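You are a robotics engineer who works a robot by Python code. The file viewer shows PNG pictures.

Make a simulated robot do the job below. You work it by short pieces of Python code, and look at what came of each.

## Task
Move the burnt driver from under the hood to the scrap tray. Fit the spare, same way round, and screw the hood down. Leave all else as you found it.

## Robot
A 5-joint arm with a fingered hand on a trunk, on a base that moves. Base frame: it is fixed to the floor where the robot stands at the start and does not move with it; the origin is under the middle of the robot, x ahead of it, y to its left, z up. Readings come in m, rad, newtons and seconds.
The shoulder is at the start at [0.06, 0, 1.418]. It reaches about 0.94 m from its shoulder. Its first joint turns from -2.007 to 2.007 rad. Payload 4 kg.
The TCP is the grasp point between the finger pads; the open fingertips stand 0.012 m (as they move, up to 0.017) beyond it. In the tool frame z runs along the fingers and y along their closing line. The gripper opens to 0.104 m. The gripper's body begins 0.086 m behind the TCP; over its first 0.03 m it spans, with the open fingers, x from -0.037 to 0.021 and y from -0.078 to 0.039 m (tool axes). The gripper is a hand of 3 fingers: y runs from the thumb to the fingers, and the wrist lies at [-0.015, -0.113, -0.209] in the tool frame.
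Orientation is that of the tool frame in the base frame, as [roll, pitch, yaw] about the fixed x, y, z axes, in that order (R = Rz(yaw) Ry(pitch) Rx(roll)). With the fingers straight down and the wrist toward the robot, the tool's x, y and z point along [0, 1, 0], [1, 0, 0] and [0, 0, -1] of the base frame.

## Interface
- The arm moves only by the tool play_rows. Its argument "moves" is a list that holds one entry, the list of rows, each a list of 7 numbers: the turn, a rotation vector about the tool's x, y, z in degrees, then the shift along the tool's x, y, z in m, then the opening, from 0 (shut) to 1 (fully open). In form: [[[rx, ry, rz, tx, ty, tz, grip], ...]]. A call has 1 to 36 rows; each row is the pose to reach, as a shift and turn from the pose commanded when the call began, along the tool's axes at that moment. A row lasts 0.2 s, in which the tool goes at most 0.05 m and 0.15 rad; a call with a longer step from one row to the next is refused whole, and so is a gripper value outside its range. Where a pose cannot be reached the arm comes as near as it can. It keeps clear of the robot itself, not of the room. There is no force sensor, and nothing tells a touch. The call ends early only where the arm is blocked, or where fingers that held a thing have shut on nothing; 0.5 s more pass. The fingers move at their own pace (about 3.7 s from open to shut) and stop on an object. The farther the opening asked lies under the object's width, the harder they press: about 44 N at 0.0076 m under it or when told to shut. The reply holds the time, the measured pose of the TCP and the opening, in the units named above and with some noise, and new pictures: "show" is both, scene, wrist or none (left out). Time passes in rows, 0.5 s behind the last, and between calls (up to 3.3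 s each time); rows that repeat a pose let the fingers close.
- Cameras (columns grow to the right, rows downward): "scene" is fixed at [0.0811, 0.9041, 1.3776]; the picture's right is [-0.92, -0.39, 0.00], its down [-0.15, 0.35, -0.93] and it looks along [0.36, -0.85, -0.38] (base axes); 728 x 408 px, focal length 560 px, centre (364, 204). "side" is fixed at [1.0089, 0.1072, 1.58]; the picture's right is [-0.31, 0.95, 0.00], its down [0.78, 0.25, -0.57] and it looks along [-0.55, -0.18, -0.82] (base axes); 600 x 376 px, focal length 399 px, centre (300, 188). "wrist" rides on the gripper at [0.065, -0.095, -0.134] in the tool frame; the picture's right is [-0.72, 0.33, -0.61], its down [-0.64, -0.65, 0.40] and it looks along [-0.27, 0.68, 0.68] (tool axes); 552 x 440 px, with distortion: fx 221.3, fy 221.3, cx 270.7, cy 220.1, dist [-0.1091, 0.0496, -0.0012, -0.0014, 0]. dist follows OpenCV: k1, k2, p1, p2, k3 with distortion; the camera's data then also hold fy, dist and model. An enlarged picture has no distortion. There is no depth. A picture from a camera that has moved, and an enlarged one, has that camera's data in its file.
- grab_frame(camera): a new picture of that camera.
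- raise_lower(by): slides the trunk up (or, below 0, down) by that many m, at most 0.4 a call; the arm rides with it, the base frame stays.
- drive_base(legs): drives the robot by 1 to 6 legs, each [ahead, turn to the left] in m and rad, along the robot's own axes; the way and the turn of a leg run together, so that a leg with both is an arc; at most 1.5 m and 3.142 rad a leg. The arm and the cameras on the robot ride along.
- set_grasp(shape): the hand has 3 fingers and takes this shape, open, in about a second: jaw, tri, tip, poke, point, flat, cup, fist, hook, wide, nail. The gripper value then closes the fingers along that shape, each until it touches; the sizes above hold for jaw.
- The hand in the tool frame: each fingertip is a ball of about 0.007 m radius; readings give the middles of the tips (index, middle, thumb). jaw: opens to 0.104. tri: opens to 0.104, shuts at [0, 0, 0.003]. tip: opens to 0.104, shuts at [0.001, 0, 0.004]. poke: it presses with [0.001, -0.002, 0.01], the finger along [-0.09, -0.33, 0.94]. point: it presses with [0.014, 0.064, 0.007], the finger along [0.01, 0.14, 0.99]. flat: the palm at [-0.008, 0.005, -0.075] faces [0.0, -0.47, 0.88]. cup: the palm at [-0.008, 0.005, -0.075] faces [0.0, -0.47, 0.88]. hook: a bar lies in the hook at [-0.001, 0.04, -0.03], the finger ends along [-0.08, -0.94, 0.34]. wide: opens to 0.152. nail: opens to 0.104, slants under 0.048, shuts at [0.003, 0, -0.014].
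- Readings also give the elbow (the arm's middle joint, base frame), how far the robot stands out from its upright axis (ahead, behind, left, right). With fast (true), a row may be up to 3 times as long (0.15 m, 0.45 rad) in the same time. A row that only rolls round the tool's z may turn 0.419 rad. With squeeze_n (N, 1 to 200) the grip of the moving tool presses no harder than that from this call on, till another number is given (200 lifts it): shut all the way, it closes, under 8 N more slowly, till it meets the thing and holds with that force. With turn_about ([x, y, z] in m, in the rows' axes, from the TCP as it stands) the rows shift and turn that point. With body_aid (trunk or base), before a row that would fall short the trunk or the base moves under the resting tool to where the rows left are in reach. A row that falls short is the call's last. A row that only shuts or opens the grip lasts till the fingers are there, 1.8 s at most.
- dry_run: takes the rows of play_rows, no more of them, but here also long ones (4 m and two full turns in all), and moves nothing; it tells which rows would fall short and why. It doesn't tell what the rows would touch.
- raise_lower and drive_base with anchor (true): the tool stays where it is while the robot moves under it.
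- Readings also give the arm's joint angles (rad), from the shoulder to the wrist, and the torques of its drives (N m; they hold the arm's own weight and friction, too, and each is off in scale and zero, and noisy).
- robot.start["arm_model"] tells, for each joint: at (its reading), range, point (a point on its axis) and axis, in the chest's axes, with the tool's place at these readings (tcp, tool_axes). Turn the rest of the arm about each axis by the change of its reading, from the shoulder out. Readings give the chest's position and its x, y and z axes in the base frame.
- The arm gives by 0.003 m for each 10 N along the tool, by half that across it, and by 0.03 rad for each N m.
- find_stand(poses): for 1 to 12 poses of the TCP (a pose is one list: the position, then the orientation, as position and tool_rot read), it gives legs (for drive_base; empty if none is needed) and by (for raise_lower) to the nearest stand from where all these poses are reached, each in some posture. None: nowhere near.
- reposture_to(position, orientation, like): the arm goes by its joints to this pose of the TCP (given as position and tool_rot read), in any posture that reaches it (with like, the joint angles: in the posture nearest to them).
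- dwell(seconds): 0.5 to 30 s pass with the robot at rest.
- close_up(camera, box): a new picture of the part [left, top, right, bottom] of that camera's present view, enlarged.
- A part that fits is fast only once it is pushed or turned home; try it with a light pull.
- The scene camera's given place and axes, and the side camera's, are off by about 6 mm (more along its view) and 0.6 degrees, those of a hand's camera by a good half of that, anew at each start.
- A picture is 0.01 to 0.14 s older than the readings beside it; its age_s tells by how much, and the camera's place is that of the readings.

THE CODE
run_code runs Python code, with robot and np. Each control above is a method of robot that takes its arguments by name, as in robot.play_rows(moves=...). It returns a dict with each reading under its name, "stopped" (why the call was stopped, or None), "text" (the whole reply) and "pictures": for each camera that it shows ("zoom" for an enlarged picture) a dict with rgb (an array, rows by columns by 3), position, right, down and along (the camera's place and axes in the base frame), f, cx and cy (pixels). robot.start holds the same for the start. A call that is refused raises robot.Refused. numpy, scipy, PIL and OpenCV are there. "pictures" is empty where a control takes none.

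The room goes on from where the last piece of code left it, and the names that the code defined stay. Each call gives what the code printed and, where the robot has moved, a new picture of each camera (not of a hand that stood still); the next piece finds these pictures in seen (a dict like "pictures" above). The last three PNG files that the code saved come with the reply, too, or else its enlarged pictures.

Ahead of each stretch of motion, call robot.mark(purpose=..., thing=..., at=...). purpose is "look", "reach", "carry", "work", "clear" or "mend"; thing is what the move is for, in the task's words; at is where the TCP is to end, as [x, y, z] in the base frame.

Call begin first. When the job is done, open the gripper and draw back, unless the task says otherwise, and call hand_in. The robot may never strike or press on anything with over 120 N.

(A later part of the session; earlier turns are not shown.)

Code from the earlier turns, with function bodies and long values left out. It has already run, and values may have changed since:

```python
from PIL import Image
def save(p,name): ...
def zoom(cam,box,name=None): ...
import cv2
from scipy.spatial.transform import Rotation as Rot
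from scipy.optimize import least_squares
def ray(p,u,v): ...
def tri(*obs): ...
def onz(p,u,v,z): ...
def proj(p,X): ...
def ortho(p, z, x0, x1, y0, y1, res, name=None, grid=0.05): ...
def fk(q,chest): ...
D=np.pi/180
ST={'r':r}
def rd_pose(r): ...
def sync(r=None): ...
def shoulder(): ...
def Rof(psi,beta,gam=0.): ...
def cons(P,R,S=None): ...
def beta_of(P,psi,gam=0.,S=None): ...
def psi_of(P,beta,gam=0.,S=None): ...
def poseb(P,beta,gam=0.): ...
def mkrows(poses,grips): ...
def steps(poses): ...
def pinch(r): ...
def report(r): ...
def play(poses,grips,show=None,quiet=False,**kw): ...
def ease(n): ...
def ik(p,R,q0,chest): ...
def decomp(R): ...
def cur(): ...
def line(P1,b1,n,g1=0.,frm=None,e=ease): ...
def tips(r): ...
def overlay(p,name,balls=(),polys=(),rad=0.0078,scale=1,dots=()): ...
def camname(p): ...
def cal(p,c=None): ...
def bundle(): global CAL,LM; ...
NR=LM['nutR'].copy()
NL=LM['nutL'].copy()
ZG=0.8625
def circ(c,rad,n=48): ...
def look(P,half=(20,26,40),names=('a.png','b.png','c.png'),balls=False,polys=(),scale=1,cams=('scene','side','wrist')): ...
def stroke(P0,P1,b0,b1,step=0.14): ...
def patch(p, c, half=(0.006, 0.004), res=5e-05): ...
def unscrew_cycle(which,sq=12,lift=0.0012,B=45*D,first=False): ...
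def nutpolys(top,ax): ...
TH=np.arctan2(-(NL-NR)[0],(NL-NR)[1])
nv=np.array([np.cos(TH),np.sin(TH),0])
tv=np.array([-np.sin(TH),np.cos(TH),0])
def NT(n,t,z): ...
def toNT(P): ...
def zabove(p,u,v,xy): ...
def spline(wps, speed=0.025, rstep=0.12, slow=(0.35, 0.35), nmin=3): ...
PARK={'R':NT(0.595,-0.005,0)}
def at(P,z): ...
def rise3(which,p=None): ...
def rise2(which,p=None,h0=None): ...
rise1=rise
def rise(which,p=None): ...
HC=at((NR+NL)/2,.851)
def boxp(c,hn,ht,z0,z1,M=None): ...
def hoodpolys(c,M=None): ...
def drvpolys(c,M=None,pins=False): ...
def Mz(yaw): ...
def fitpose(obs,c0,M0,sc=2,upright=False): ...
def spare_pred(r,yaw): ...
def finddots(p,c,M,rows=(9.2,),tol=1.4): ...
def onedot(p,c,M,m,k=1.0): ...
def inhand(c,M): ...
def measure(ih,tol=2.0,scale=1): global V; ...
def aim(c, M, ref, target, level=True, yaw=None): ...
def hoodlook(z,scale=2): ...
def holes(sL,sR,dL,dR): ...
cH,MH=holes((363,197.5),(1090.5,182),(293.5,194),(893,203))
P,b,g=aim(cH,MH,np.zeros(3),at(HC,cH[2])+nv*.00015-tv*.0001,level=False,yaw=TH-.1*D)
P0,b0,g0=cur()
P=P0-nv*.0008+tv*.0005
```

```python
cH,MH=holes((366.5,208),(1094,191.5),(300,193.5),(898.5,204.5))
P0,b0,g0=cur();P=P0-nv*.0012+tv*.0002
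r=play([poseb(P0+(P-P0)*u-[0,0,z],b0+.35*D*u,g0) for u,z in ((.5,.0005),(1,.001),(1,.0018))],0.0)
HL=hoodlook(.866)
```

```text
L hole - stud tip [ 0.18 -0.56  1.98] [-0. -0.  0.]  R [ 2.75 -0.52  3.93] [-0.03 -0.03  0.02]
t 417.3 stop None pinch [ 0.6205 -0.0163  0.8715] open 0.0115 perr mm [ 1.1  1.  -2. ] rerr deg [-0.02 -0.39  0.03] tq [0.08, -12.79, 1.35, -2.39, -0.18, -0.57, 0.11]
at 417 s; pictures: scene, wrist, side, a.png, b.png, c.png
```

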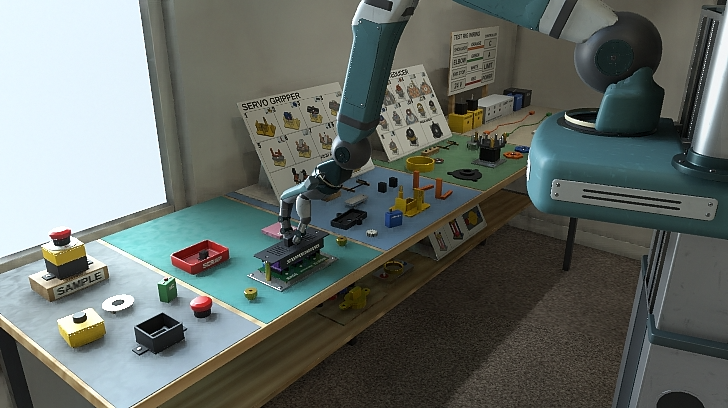

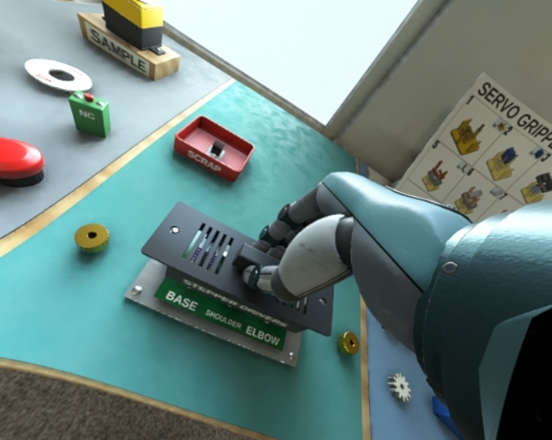

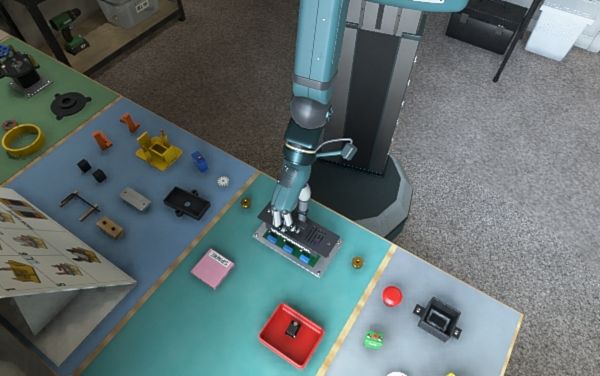

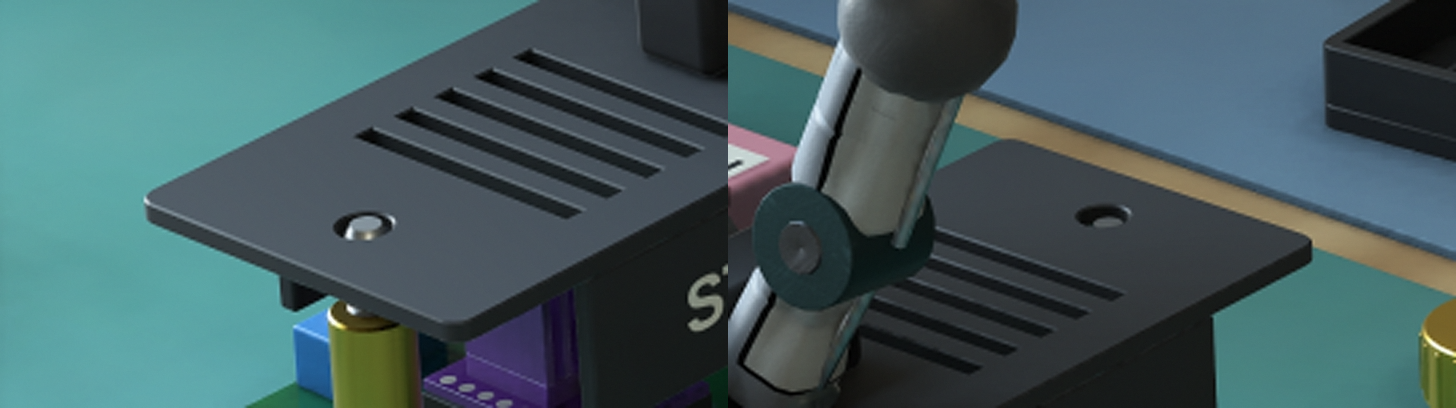

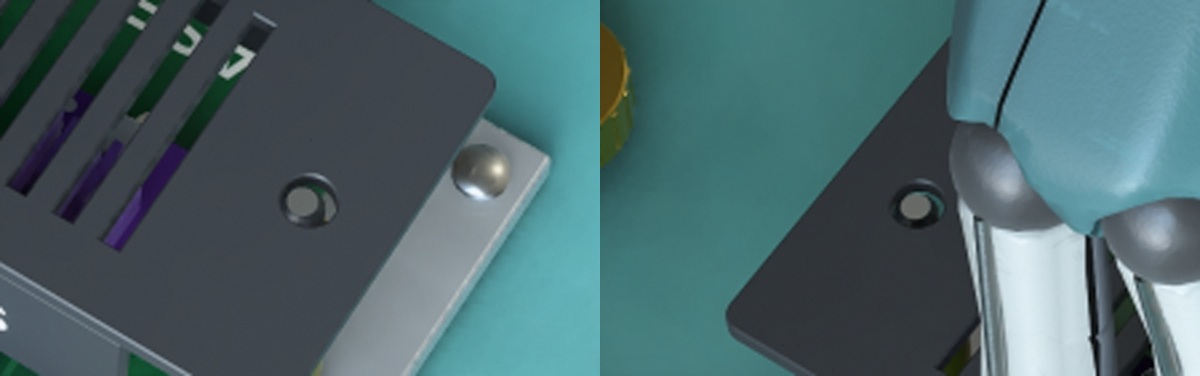

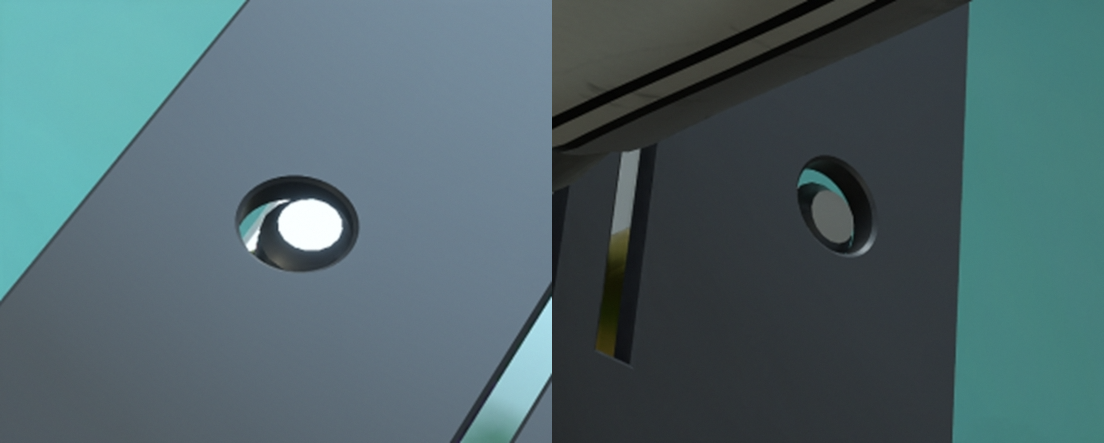

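```python
P0,b0,g0=cur();P0=P0-tv*.0002
robot.mark(purpose='carry',thing='hood down onto its posts',at=list(map(float,poseb(P0-[0,0,.01],b0)[0])))
r=play([poseb(P0-[0,0,z],b0,g0) for z in (.001,.003,.005,.007,.009,.0105)],0.0)
V=look(HC,half=(48,52,100),cams=('scene',),polys=hoodpolys(HC)[:2],scale=2)
VN={k:look(at(PARK[k],.8188),half=(12,14,22),names=(None,None,None),cams=('scene','side')) for k in 'LR'}
for cam,nm in (('scene','b.png'),('side','c.png')):Image.fromarray(np.hstack([VN[k][cam]['rgb'] for k in 'LR'])).save(nm)
```

```text
t 418.7 stop None pinch [ 0.6195 -0.0171  0.8632] open 0.0115 perr mm [0.2 0.3 0.2] rerr deg [-0.   -0.51  0.03] tq [0.28, -11.76, 1.3, -1.74, -0.22, -0.29, 0.13]
at 419 s; pictures: scene, wrist, side, a.png, b.png, c.png
```

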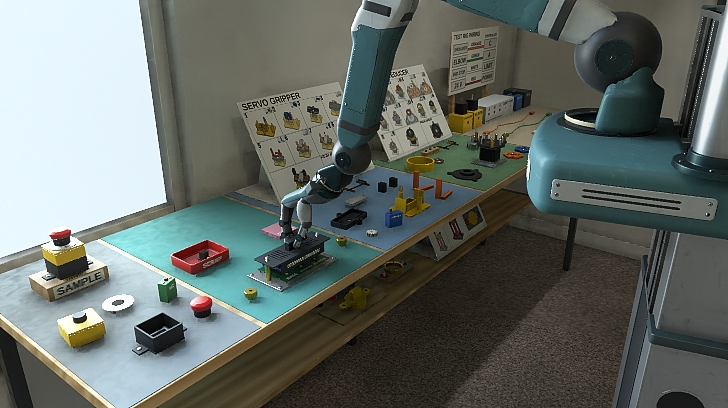

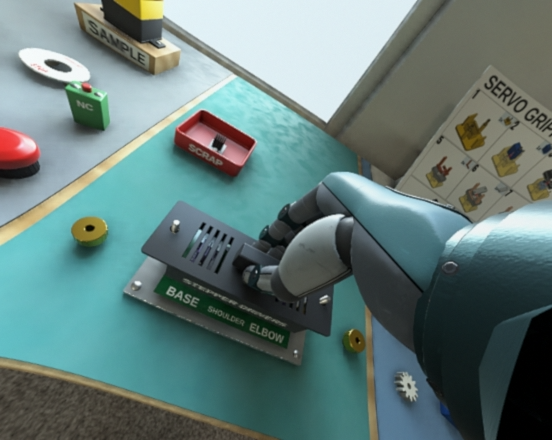

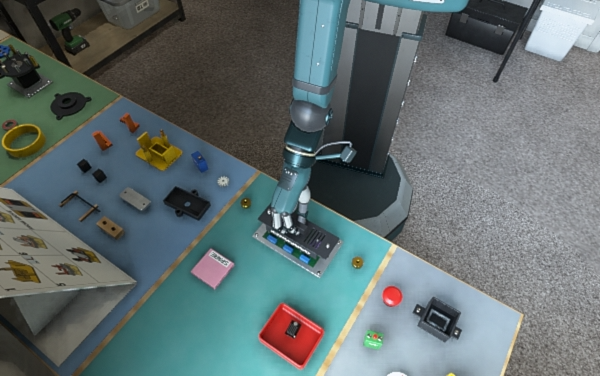

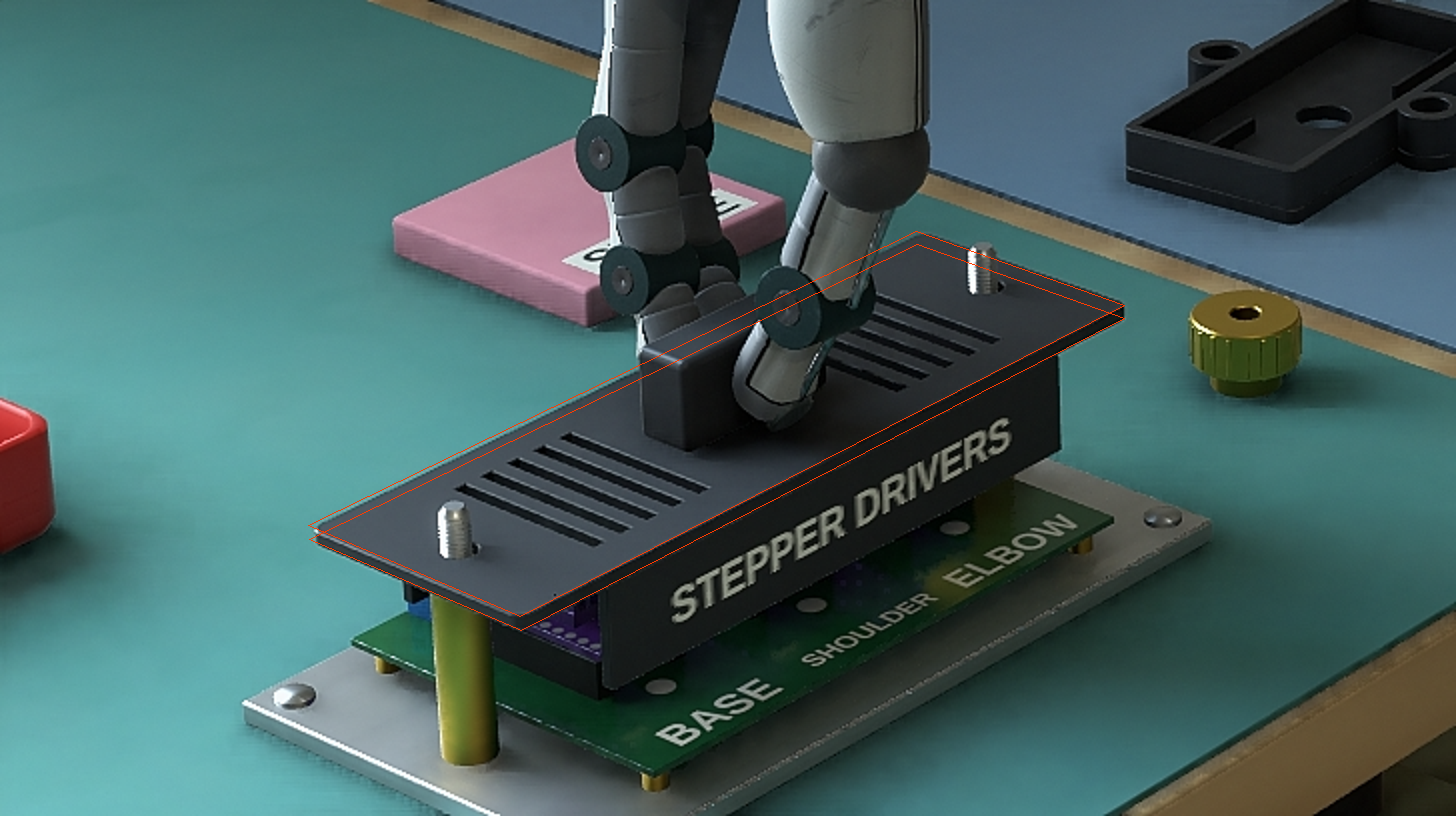

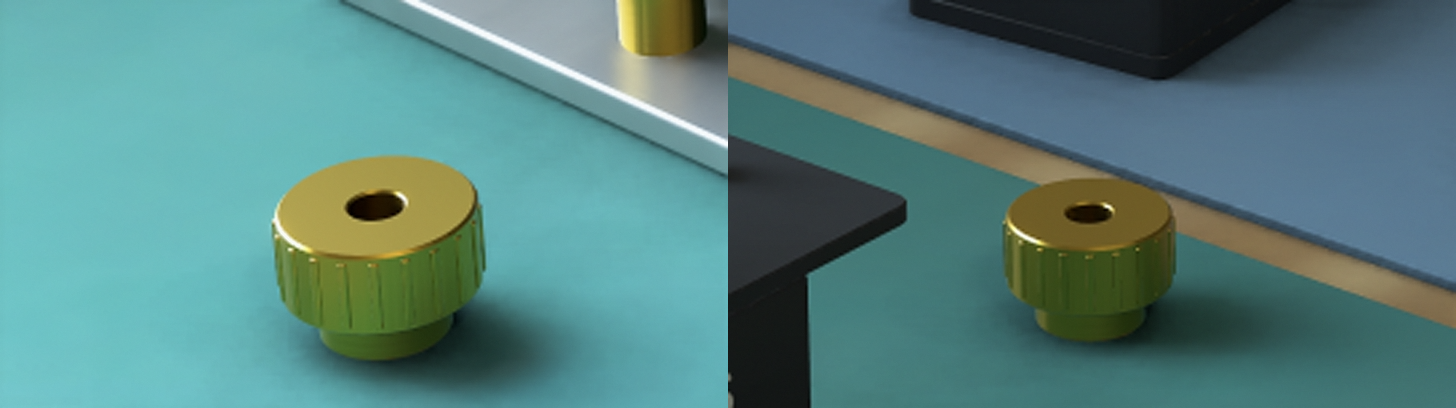

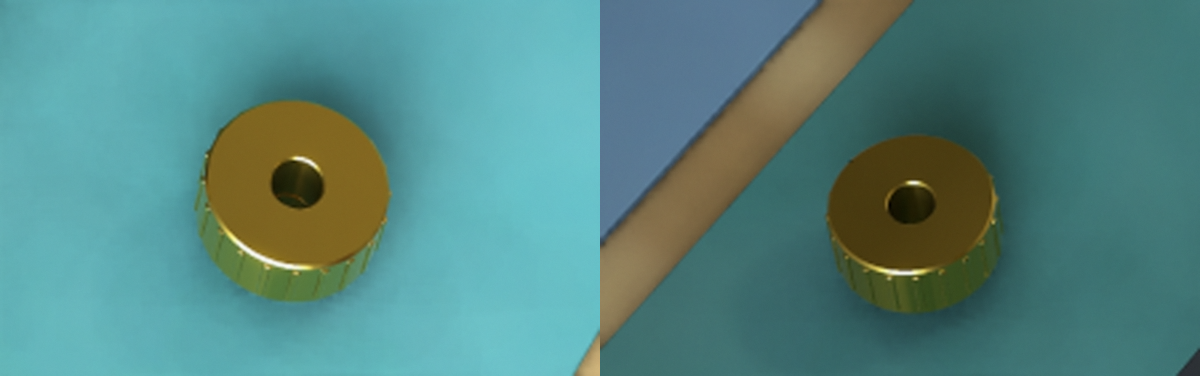

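```python
NP={'L':tri((VN['L']['scene'],376,205.5),(VN['L']['side'],298,183))[0],'R':tri((VN['R']['scene'],1089.5-728,213),(VN['R']['side'],912-600,202.5))[0]};print(NP)
P0,b0,g0=cur();bN=-24*D
GN=NP['R']-[0,0,.0052]+[-.0005,-.0002,.0017]
robot.mark(purpose='clear',thing='hood, seated',at=list(map(float,at(P0,.9))))
path=[poseb(P0,b0,g0)]+spline([(at(P0,.885),b0),(at(P0+(GN-P0)*.3,.902),5*D)],speed=.016)
r=play(path,[0.028]+list(np.linspace(.03,.055,len(path)-1)))
robot.mark(purpose='reach',thing='right thumb nut on the mat',at=list(map(float,poseb(GN,bN)[0])))
r=robot.set_grasp(shape='tip');ST['r']=r
path=spline([(at(P0+(GN-P0)*.85,.895),-12*D),(at(GN,.868),bN),(at(GN,.835),bN),(GN,bN)],speed=.0125,slow=(.35,.2))
n=len(path);r=play(path,list(np.linspace(.098,.033,12))+[.033]*(n-12));print(n,pinch(r)-NP['R'])
V=look(GN,balls=True)
```

```text
{'L': array([0.6382, 0.1171, 0.8189]), 'R': array([ 0.5727, -0.1615,  0.819 ])}
t 421.3 stop None pinch [ 0.6082 -0.0584  0.9   ] open 0.053 perr mm [ 2.2  1.6 -2.1] rerr deg [ 0.14 -0.07 -0.2 ] tq [0.26, -12.74, 1.22, -2.85, -0.16, -0.5, 0.21]
t 426.0 stop None pinch [ 0.5719 -0.163   0.8131] open 0.0318 perr mm [ 0.1 -0.7 -2.5] rerr deg [ 0.04 -0.24 -0.04] tq [-0.36, -12.67, 1.18, -0.67, -0.2, -0.63, 0.17]
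16 [-0.0008 -0.0015 -0.0059]
at 426 s; pictures: scene, wrist, side, a.png, b.png, c.png
```

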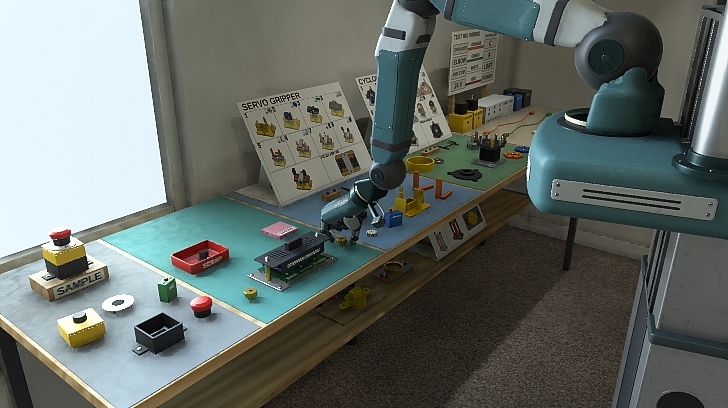

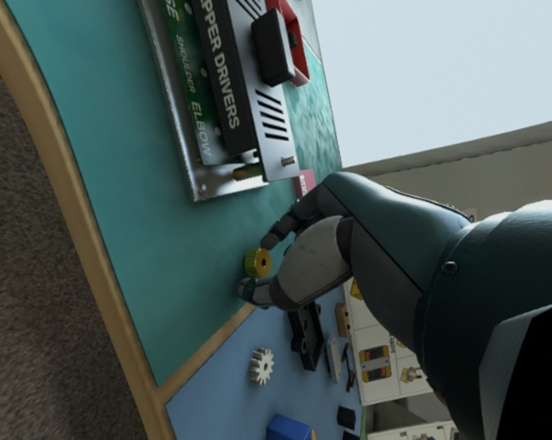

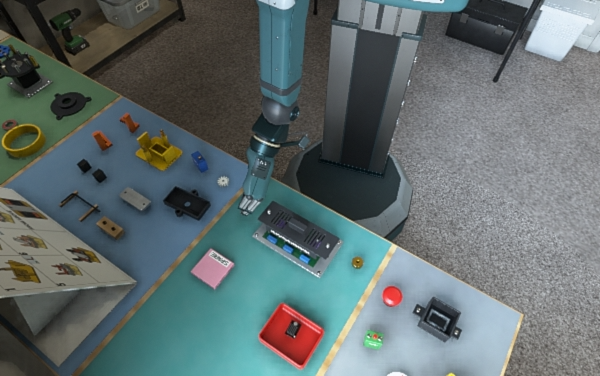

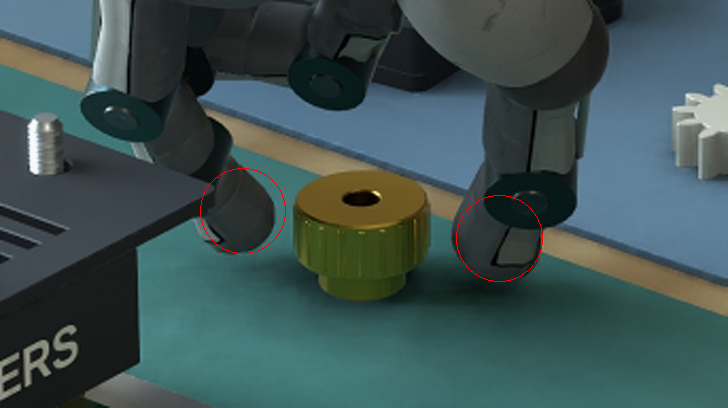

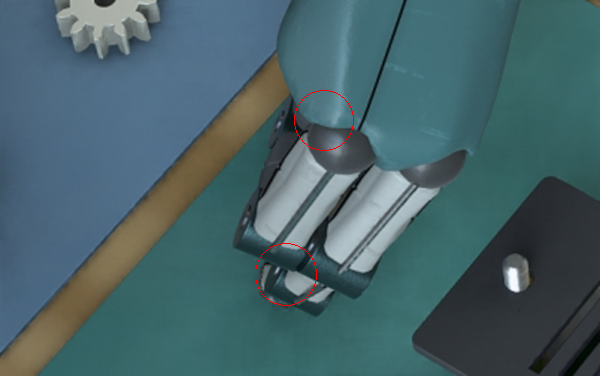

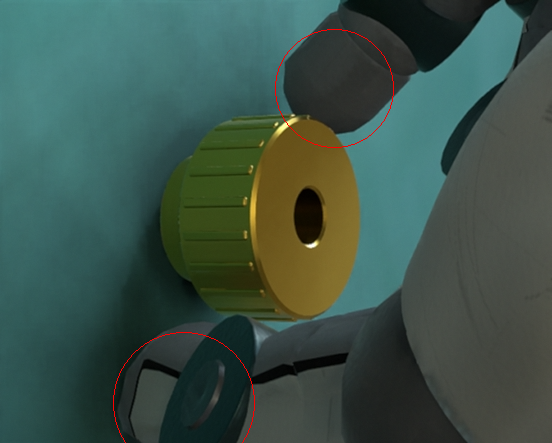

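```python
VG=V;print('wrist check',np.round((tri((V['scene'],361,199),(V['wrist'],310,216.5))[0]-NP['R'])*1e3,2))
GN1=GN+[.0003,.0007,.0003]
r=play([poseb(GN1,bN)]*3,[.03,0,0],squeeze_n=9);RN0=r
HVN=at(NR,GN1[2]-.8018+.865)+at(GN1-NP['R'],0)
robot.mark(purpose='carry',thing='right thumb nut onto its stud',at=list(map(float,poseb(HVN-[0,0,.01],bN)[0])))
path=spline([(at(GN1,.835),bN),(at(GN1+(HVN-GN1)*.1,.868),bN),(at(GN1+(HVN-GN1)*.55,.887),bN),(at(HVN,.884),bN),(HVN,bN)],speed=.016,slow=(.25,.15))
r=play(path,0.0)
V=look(at(NR,.868),half=(14,20,36),scale=2)
```

```text
wrist check [ 0.73 -0.54 -0.29]
t 427.9 stop None pinch [ 0.572  -0.1609  0.8153] open 0.0206 perr mm [ 0.6  0.4 -1.3] rerr deg [ 0.19 -0.1  -0.11] tq [0.13, -12.97, 1.21, -1.63, -0.17, -0.61, 0.21]
t 430.5 stop None pinch [ 0.6011 -0.0918  0.8787] open 0.0206 perr mm [ 1.6  0.1 -1.2] rerr deg [ 0.07 -0.23 -0.07] tq [-0.42, -12.23, 1.34, -2.23, -0.24, -0.72, 0.26]
at 431 s; pictures: scene, wrist, side, a.png, b.png, c.png
```

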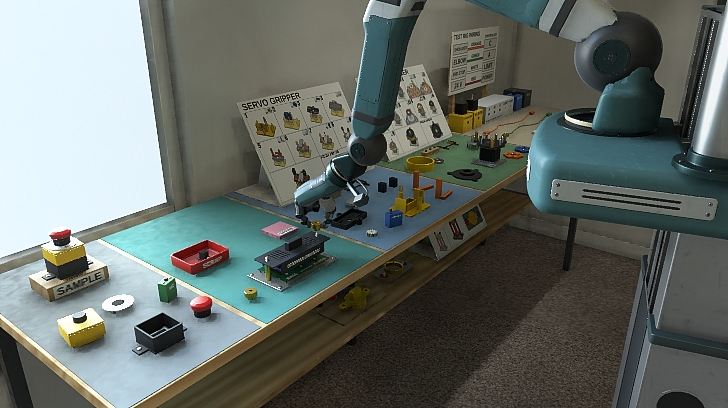

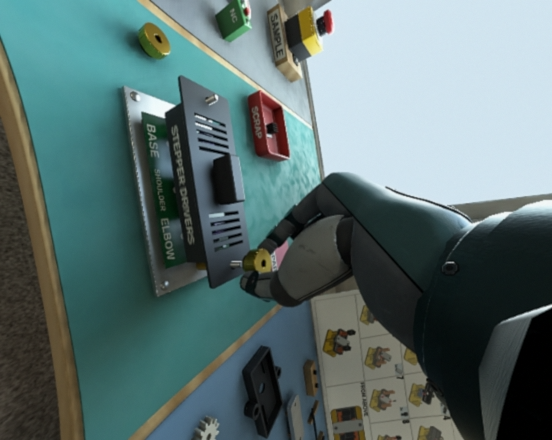

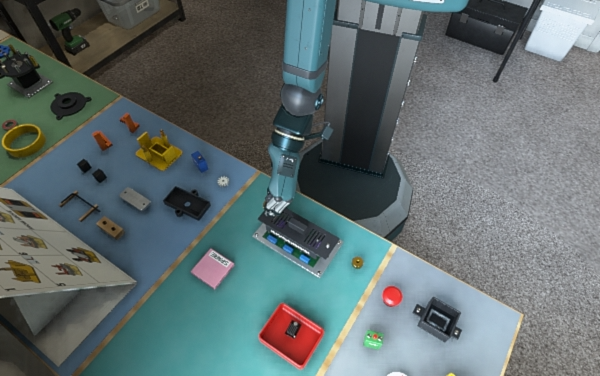

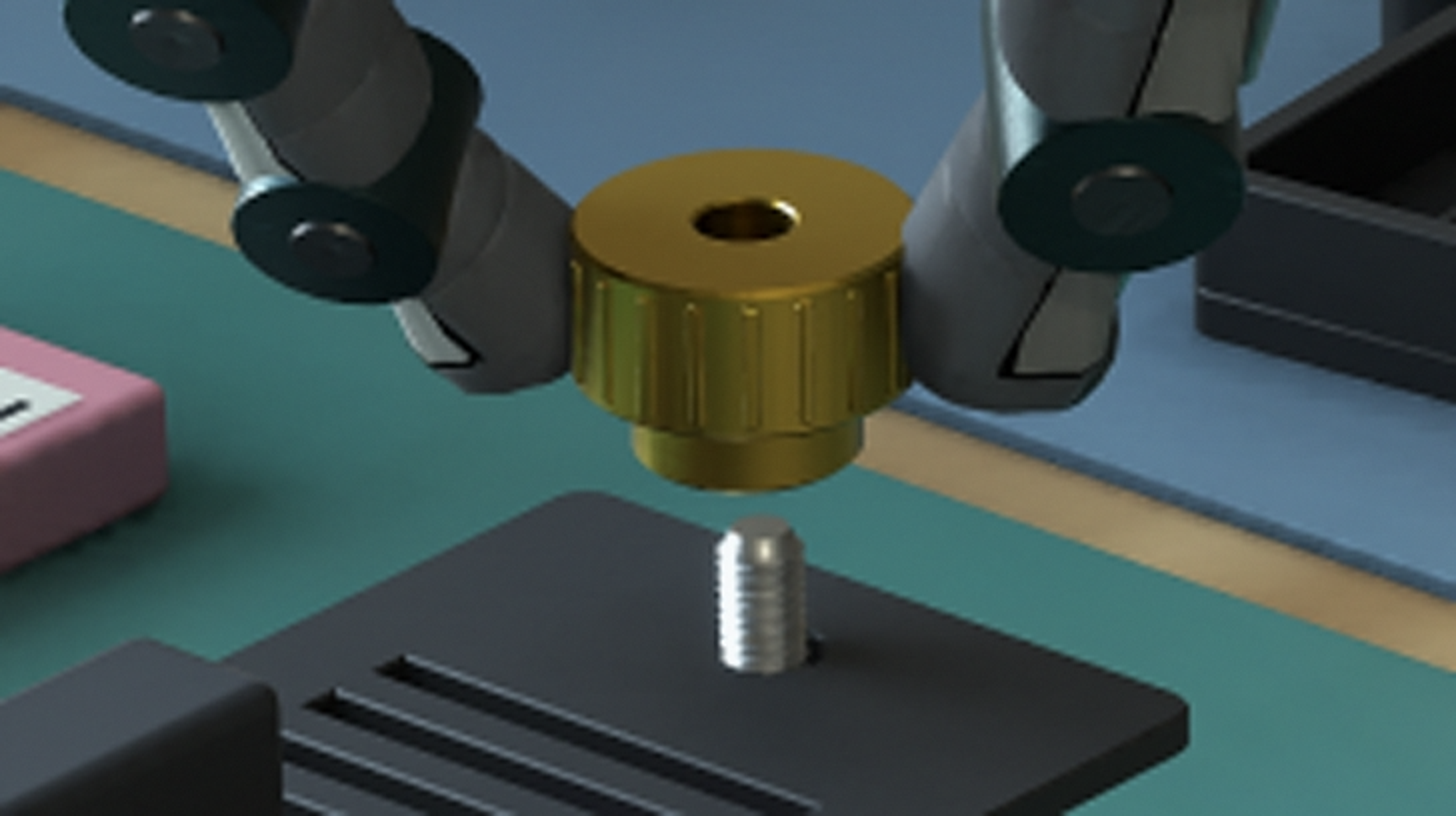

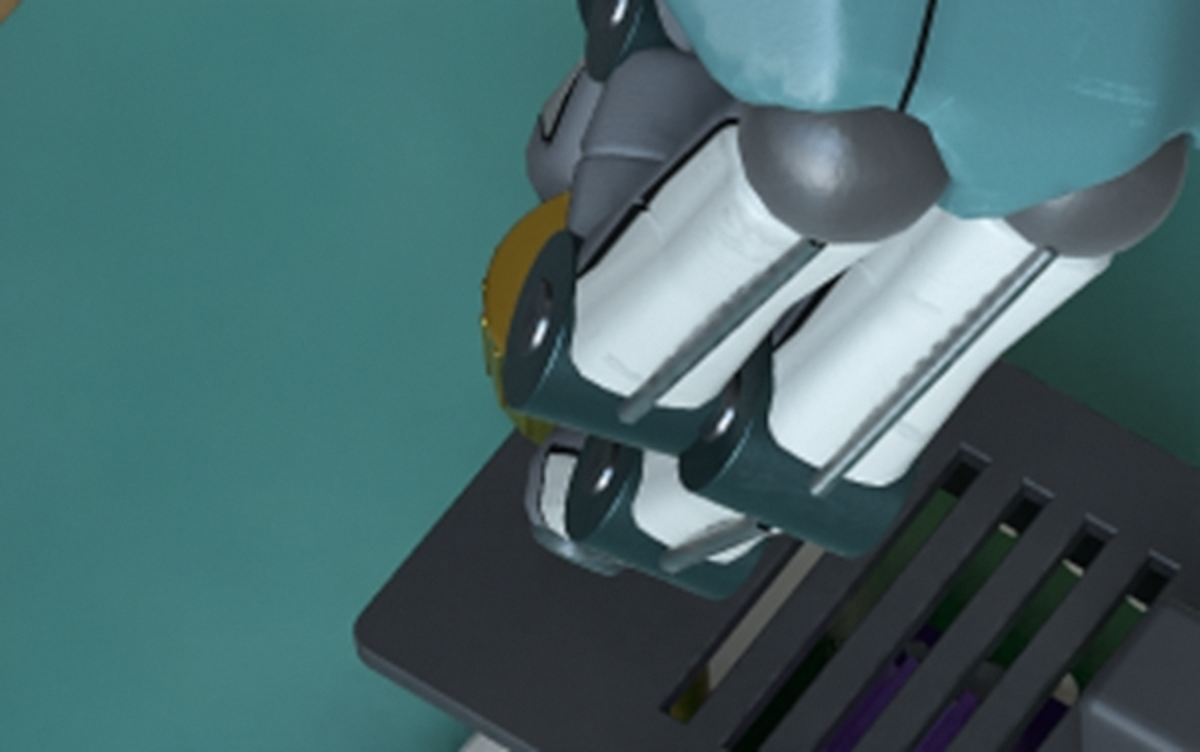

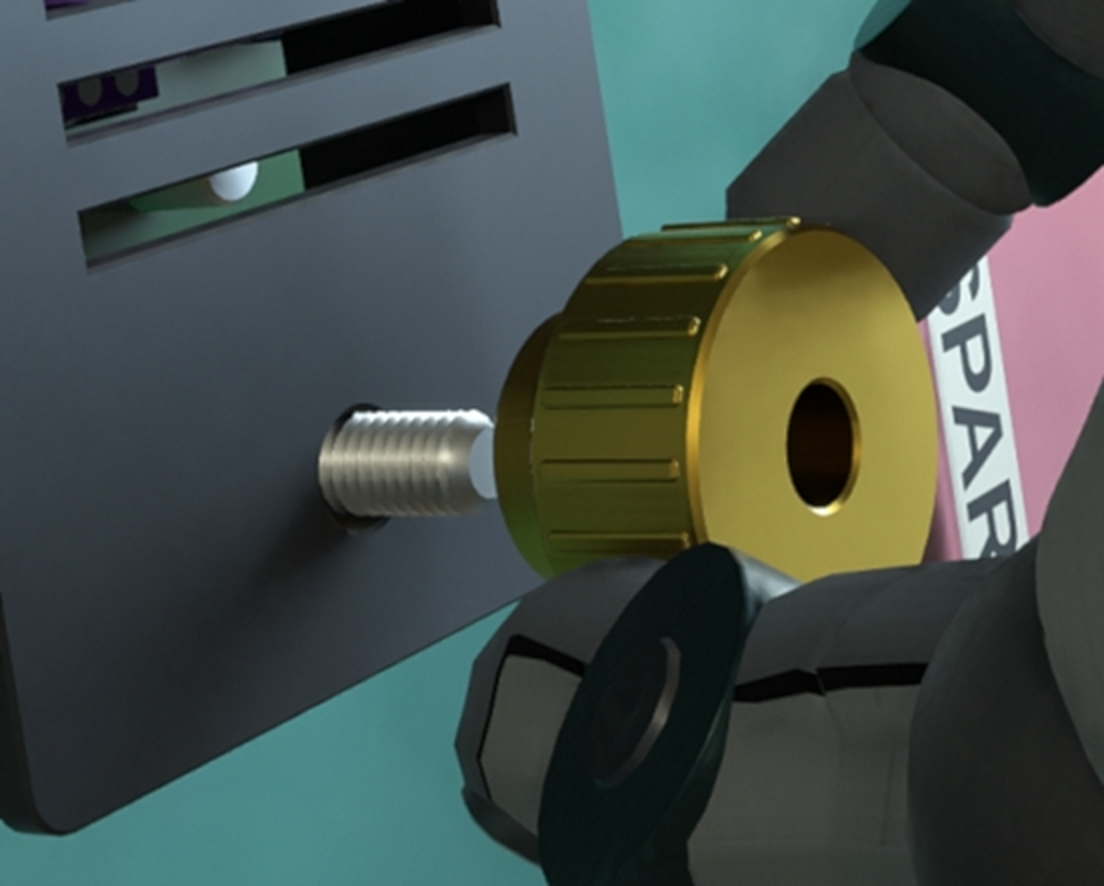

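```python
def nutfit(hole,edges,top0,ax=(0,0,1)):
    # hole: [(pic,u,v)], edges: [(pic,u,v,z,radius)] points on the outline of a circle; 2x pixel coords
    def res(v):
        o=[];a=np.array([v[3],v[4],1.]);a/=np.linalg.norm(a);M=Rot.align_vectors([a],[[0,0,1]])[0].as_matrix()
        for p,u,w in hole:o+=list((proj(p,v[:3])-np.array([u,w])/2)/p['f']*((v[:3]-p['position'])@p['along'])*1e3)
        for p,u,w,z,rr in edges:
            uv=proj(p,v[:3]+circ([0,0,z],rr,360)@M.T)
            o.append(cv2.pointPolygonTest((uv*100).astype(np.float32),(u*50.,w*50.),True)/100/p['f']*((v[:3]-p['position'])@p['along'])*1e3)
        return np.r_[o,(v[3]-ax[0])*1,(v[4]-ax[1])*1]
    x0=np.r_[top0,ax[0],ax[1]];sc=np.array([1e-3]*3+[.05]*2)
    s=least_squares(lambda d:res(x0+(d-10)*sc),np.full(5,10.),diff_step=2e-3);v=x0+(s.x-10)*sc
    a=np.array([v[3],v[4],1.]);a/=np.linalg.norm(a);print('res',np.round(s.fun,2));return v[:3],a
s_,d_,w_=V['scene'],V['side'],V['wrist']
STUD={'R':np.array([.6007,-.0917,.86]),'L':at(NL,.86)+nv*.0001-tv*.0001}
def shiftcam(p,X,u,v):
    o,d=ray(p,u/2,v/2);q=dict(p);q['position']=p['position']+(X-(o+d*((X-o)@d)));return q
w2=shiftcam(w_,STUD['R'],488,463);s2=shiftcam(s_,STUD['R'],760,527)
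top,ax=nutfit([(s2,746,220),(w2,823,446)],[(s2,750,148,0,.0117),(s2,750,492,-.017,.0078),(s2,632,440,-.017,.0078),(s2,865,440,-.017,.0078),(d_,484,305,0,.012),(d_,520,220,0,.0118),(w2,937,450,0,.0117),(w2,494,440,-.017,.0078)],at(NR,.883))
bot=top-ax*.017;print('top',top,'axis',ax,'bottom - tip',np.round((bot-STUD['R'])*1e3,2))
class Track:
    def __init__(s,P,X,cams=('scene','side'),half=(14,20,36)):
        s.P=P;s.half=half;s.X=X.copy();s.cams=cams;s.V=look(P,half=half,names=(None,)*3,cams=cams)
    def __call__(s,scale=1):
        global V
        V=look(s.P,half=s.half,scale=scale);ob=[]
        for k in s.cams:
            p0=s.V[k];u,v=proj(p0,s.X);sc=p0['f']/((s.X-p0['position'])@p0['along'])*1e-3
            hx,hy=int(11*sc),int(7.5*sc);x0,y0=int(u)-hx,max(0,int(v)-hy)
            t=p0['rgb'][y0:int(v)+hy,x0:int(u)+hx]
            m=cv2.matchTemplate(V[k]['rgb'],t,cv2.TM_CCOEFF_NORMED);_,mx,_,(x,y)=cv2.minMaxLoc(m)
            ob.append((V[k],u+x-x0,v+y-y0));print(k,round(mx,2),end=' ')
        X,e=tri(*ob);print('e',np.round(np.linalg.norm(e)*1e3,2));return X-s.X
TK=Track(at(NR,.868),top-ax*.005);bot0=bot.copy()
P,b,g=cur();d=STUD['R']+[0,0,.0012]-bot;d[:2]*=.8
r=play(line(P+d,b,4,g),0.0)
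bot=bot0+TK();print('bottom - tip',np.round((bot-STUD['R'])*1e3,2))
```

```text
res [ 0.   -0.16  0.04 -0.06  0.11  0.06 -0.14 -0.18  0.07  0.04  0.03  0.27 -0.02  0.  ]
top [ 0.6005 -0.0904  0.8838] axis [-0.0205  0.0013  0.9998] bottom - tip [0.17 1.25 6.81]
t 431.5 stop None pinch [ 0.6005 -0.0923  0.8731] open 0.0206 perr mm [ 1.2  0.6 -1.2] rerr deg [ 0.04 -0.13  0.04] tq [0.59, -12.63, 1.48, -2.37, -0.16, -0.64, 0.16]
scene 0.98 side 1.0 e 0.04
bottom - tip [-0.29  0.53  1.9 ]
at 432 s; pictures: scene, wrist, side, a.png, b.png, c.png
```

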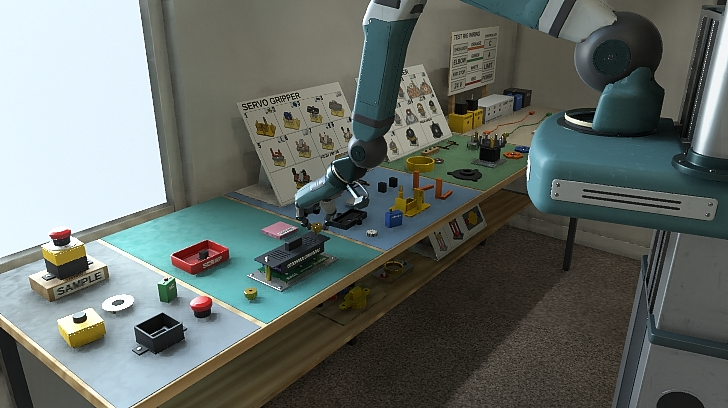

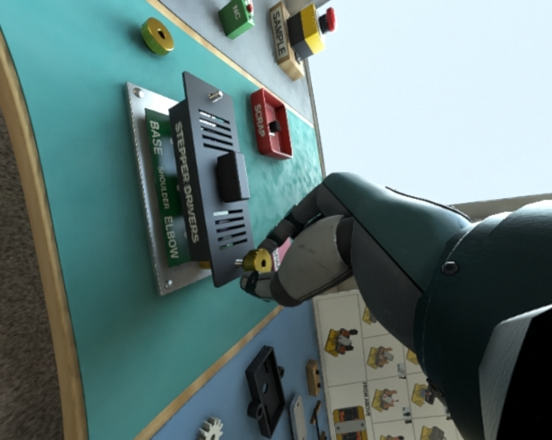

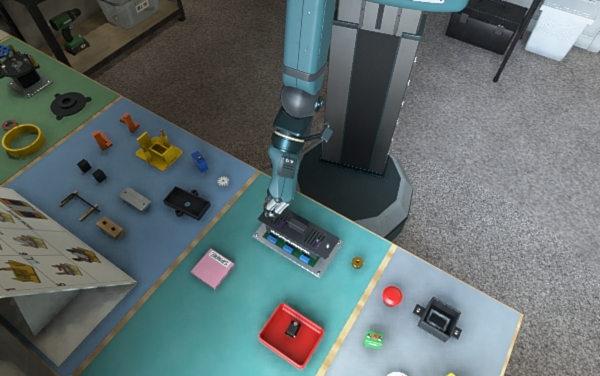

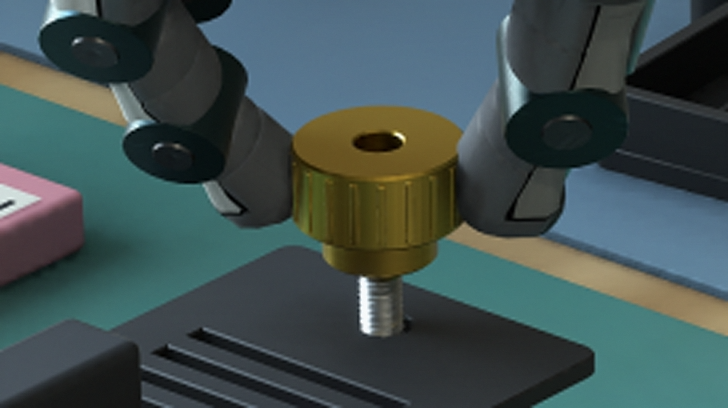

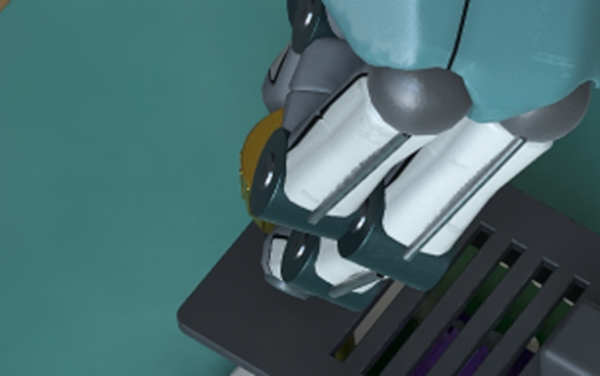

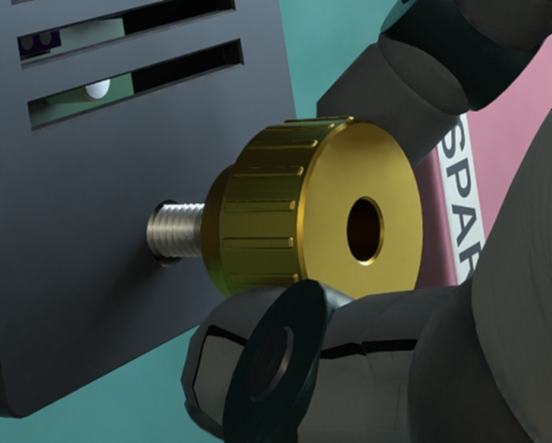

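```python
P,b,g=cur();P=P+at(STUD['R']-bot,0)*.7
r=play([poseb(P-[0,0,z],b,g) for z in (.0005,.0017,.003,.0042)],0.0)
bot=bot0+TK();print('bottom - tip',np.round((bot-STUD['R'])*1e3,2))
if bot[2]-.86<-.0015:
    r=play([poseb(P-[0,0,z],b,g) for z in (.0055,.007,.008)],0.0)
    bot=bot0+TK();print('bottom - tip',np.round((bot-STUD['R'])*1e3,2),rise('R'))
```

```text
t 432.6 stop None pinch [ 0.6006 -0.0927  0.868 ] open 0.0206 perr mm [ 1.1  0.5 -2.1] rerr deg [ 0.04 -0.13  0.08] tq [0.17, -12.64, 1.41, -2.11, -0.16, -0.71, 0.21]
scene 0.96 side 1.0 e 0.14
bottom - tip [-0.02  0.45 -2.9 ]
t 433.7 stop None pinch [ 0.599  -0.0938  0.8654] open 0.0194 perr mm [-0.  -0.3 -0.3] rerr deg [ 0.04 -0.13  0.09] tq [0.03, -11.86, 1.41, -1.65, -0.18, -0.59, 0.19]
scene 0.95 side 0.99 e 0.24
bottom - tip [ 0.39  0.24 -4.93] (4.0, 0.0, 0.98)
at 434 s; pictures: scene, wrist, side, a.png, b.png, c.png
```

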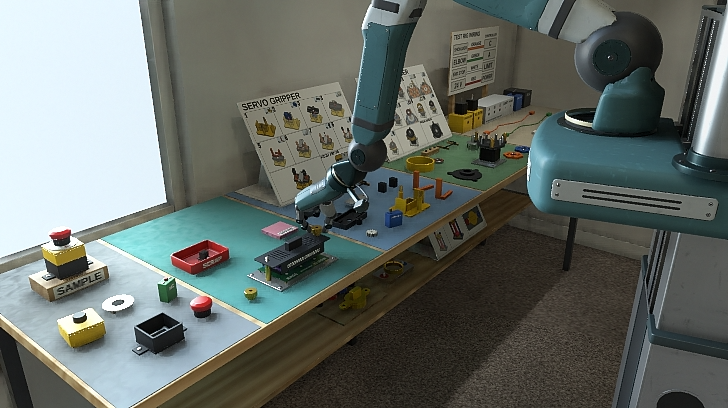

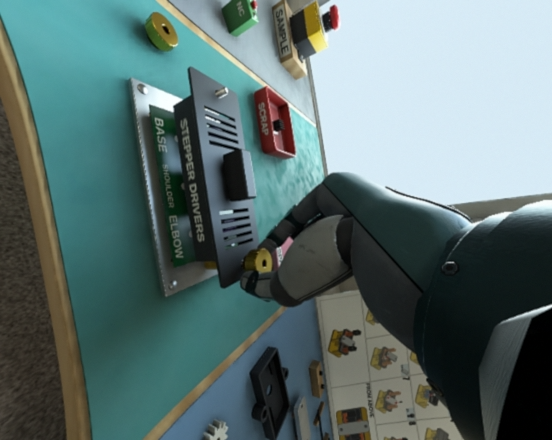

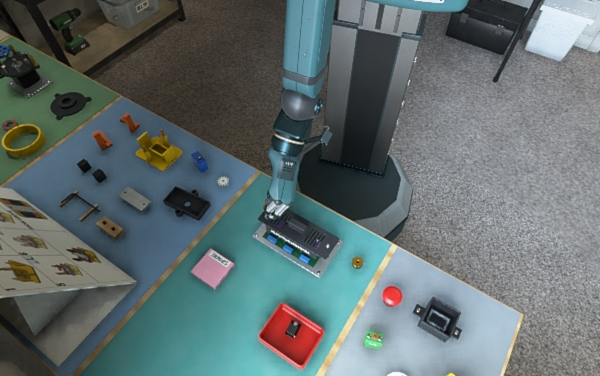

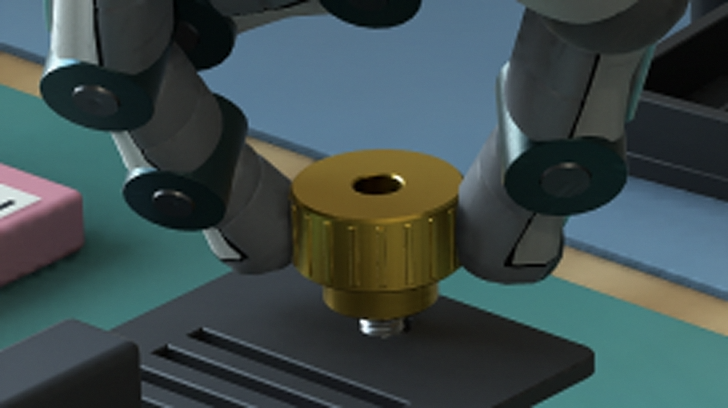

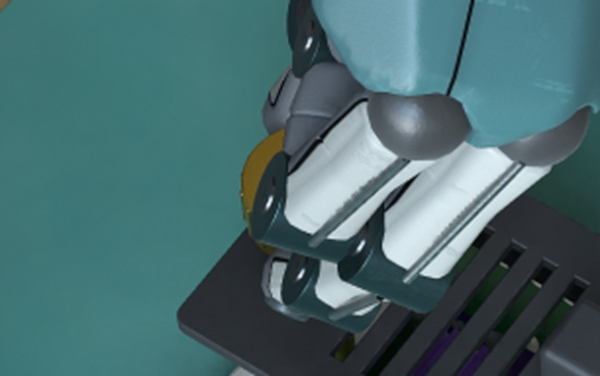

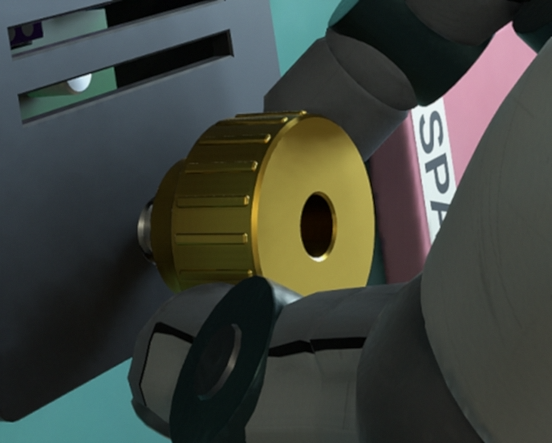

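```python
P,b,g=cur()
robot.mark(purpose='work',thing='right thumb nut: screw the hood down',at=list(map(float,poseb(at(NR,ZG),45*D)[0])))
Pe=at(NR,P[2]-.0002)+[-.0008,-.0002,0]
r=play(stroke(P,Pe,b,45*D,.13),0.0,squeeze_n=7)
print(rise1('R'),rise3('R'))
V=look(at(NR,.866),polys=nutpolys(NR+[0,0,.0038],[0,0,1])[:2])
```

```text
t 437.2 stop None pinch [ 0.5982 -0.092   0.8634] open 0.0204 perr mm [-0.6  0.1 -2.3] rerr deg [-0.11 -0.25 -0.  ] tq [-0.53, -11.18, 1.36, -0.06, -0.16, -0.46, 0.16]
(3.8, -0.05, 0.98) (3.65, 0.05, 0.95)
at 437 s; pictures: scene, wrist, side, a.png, b.png, c.png
```

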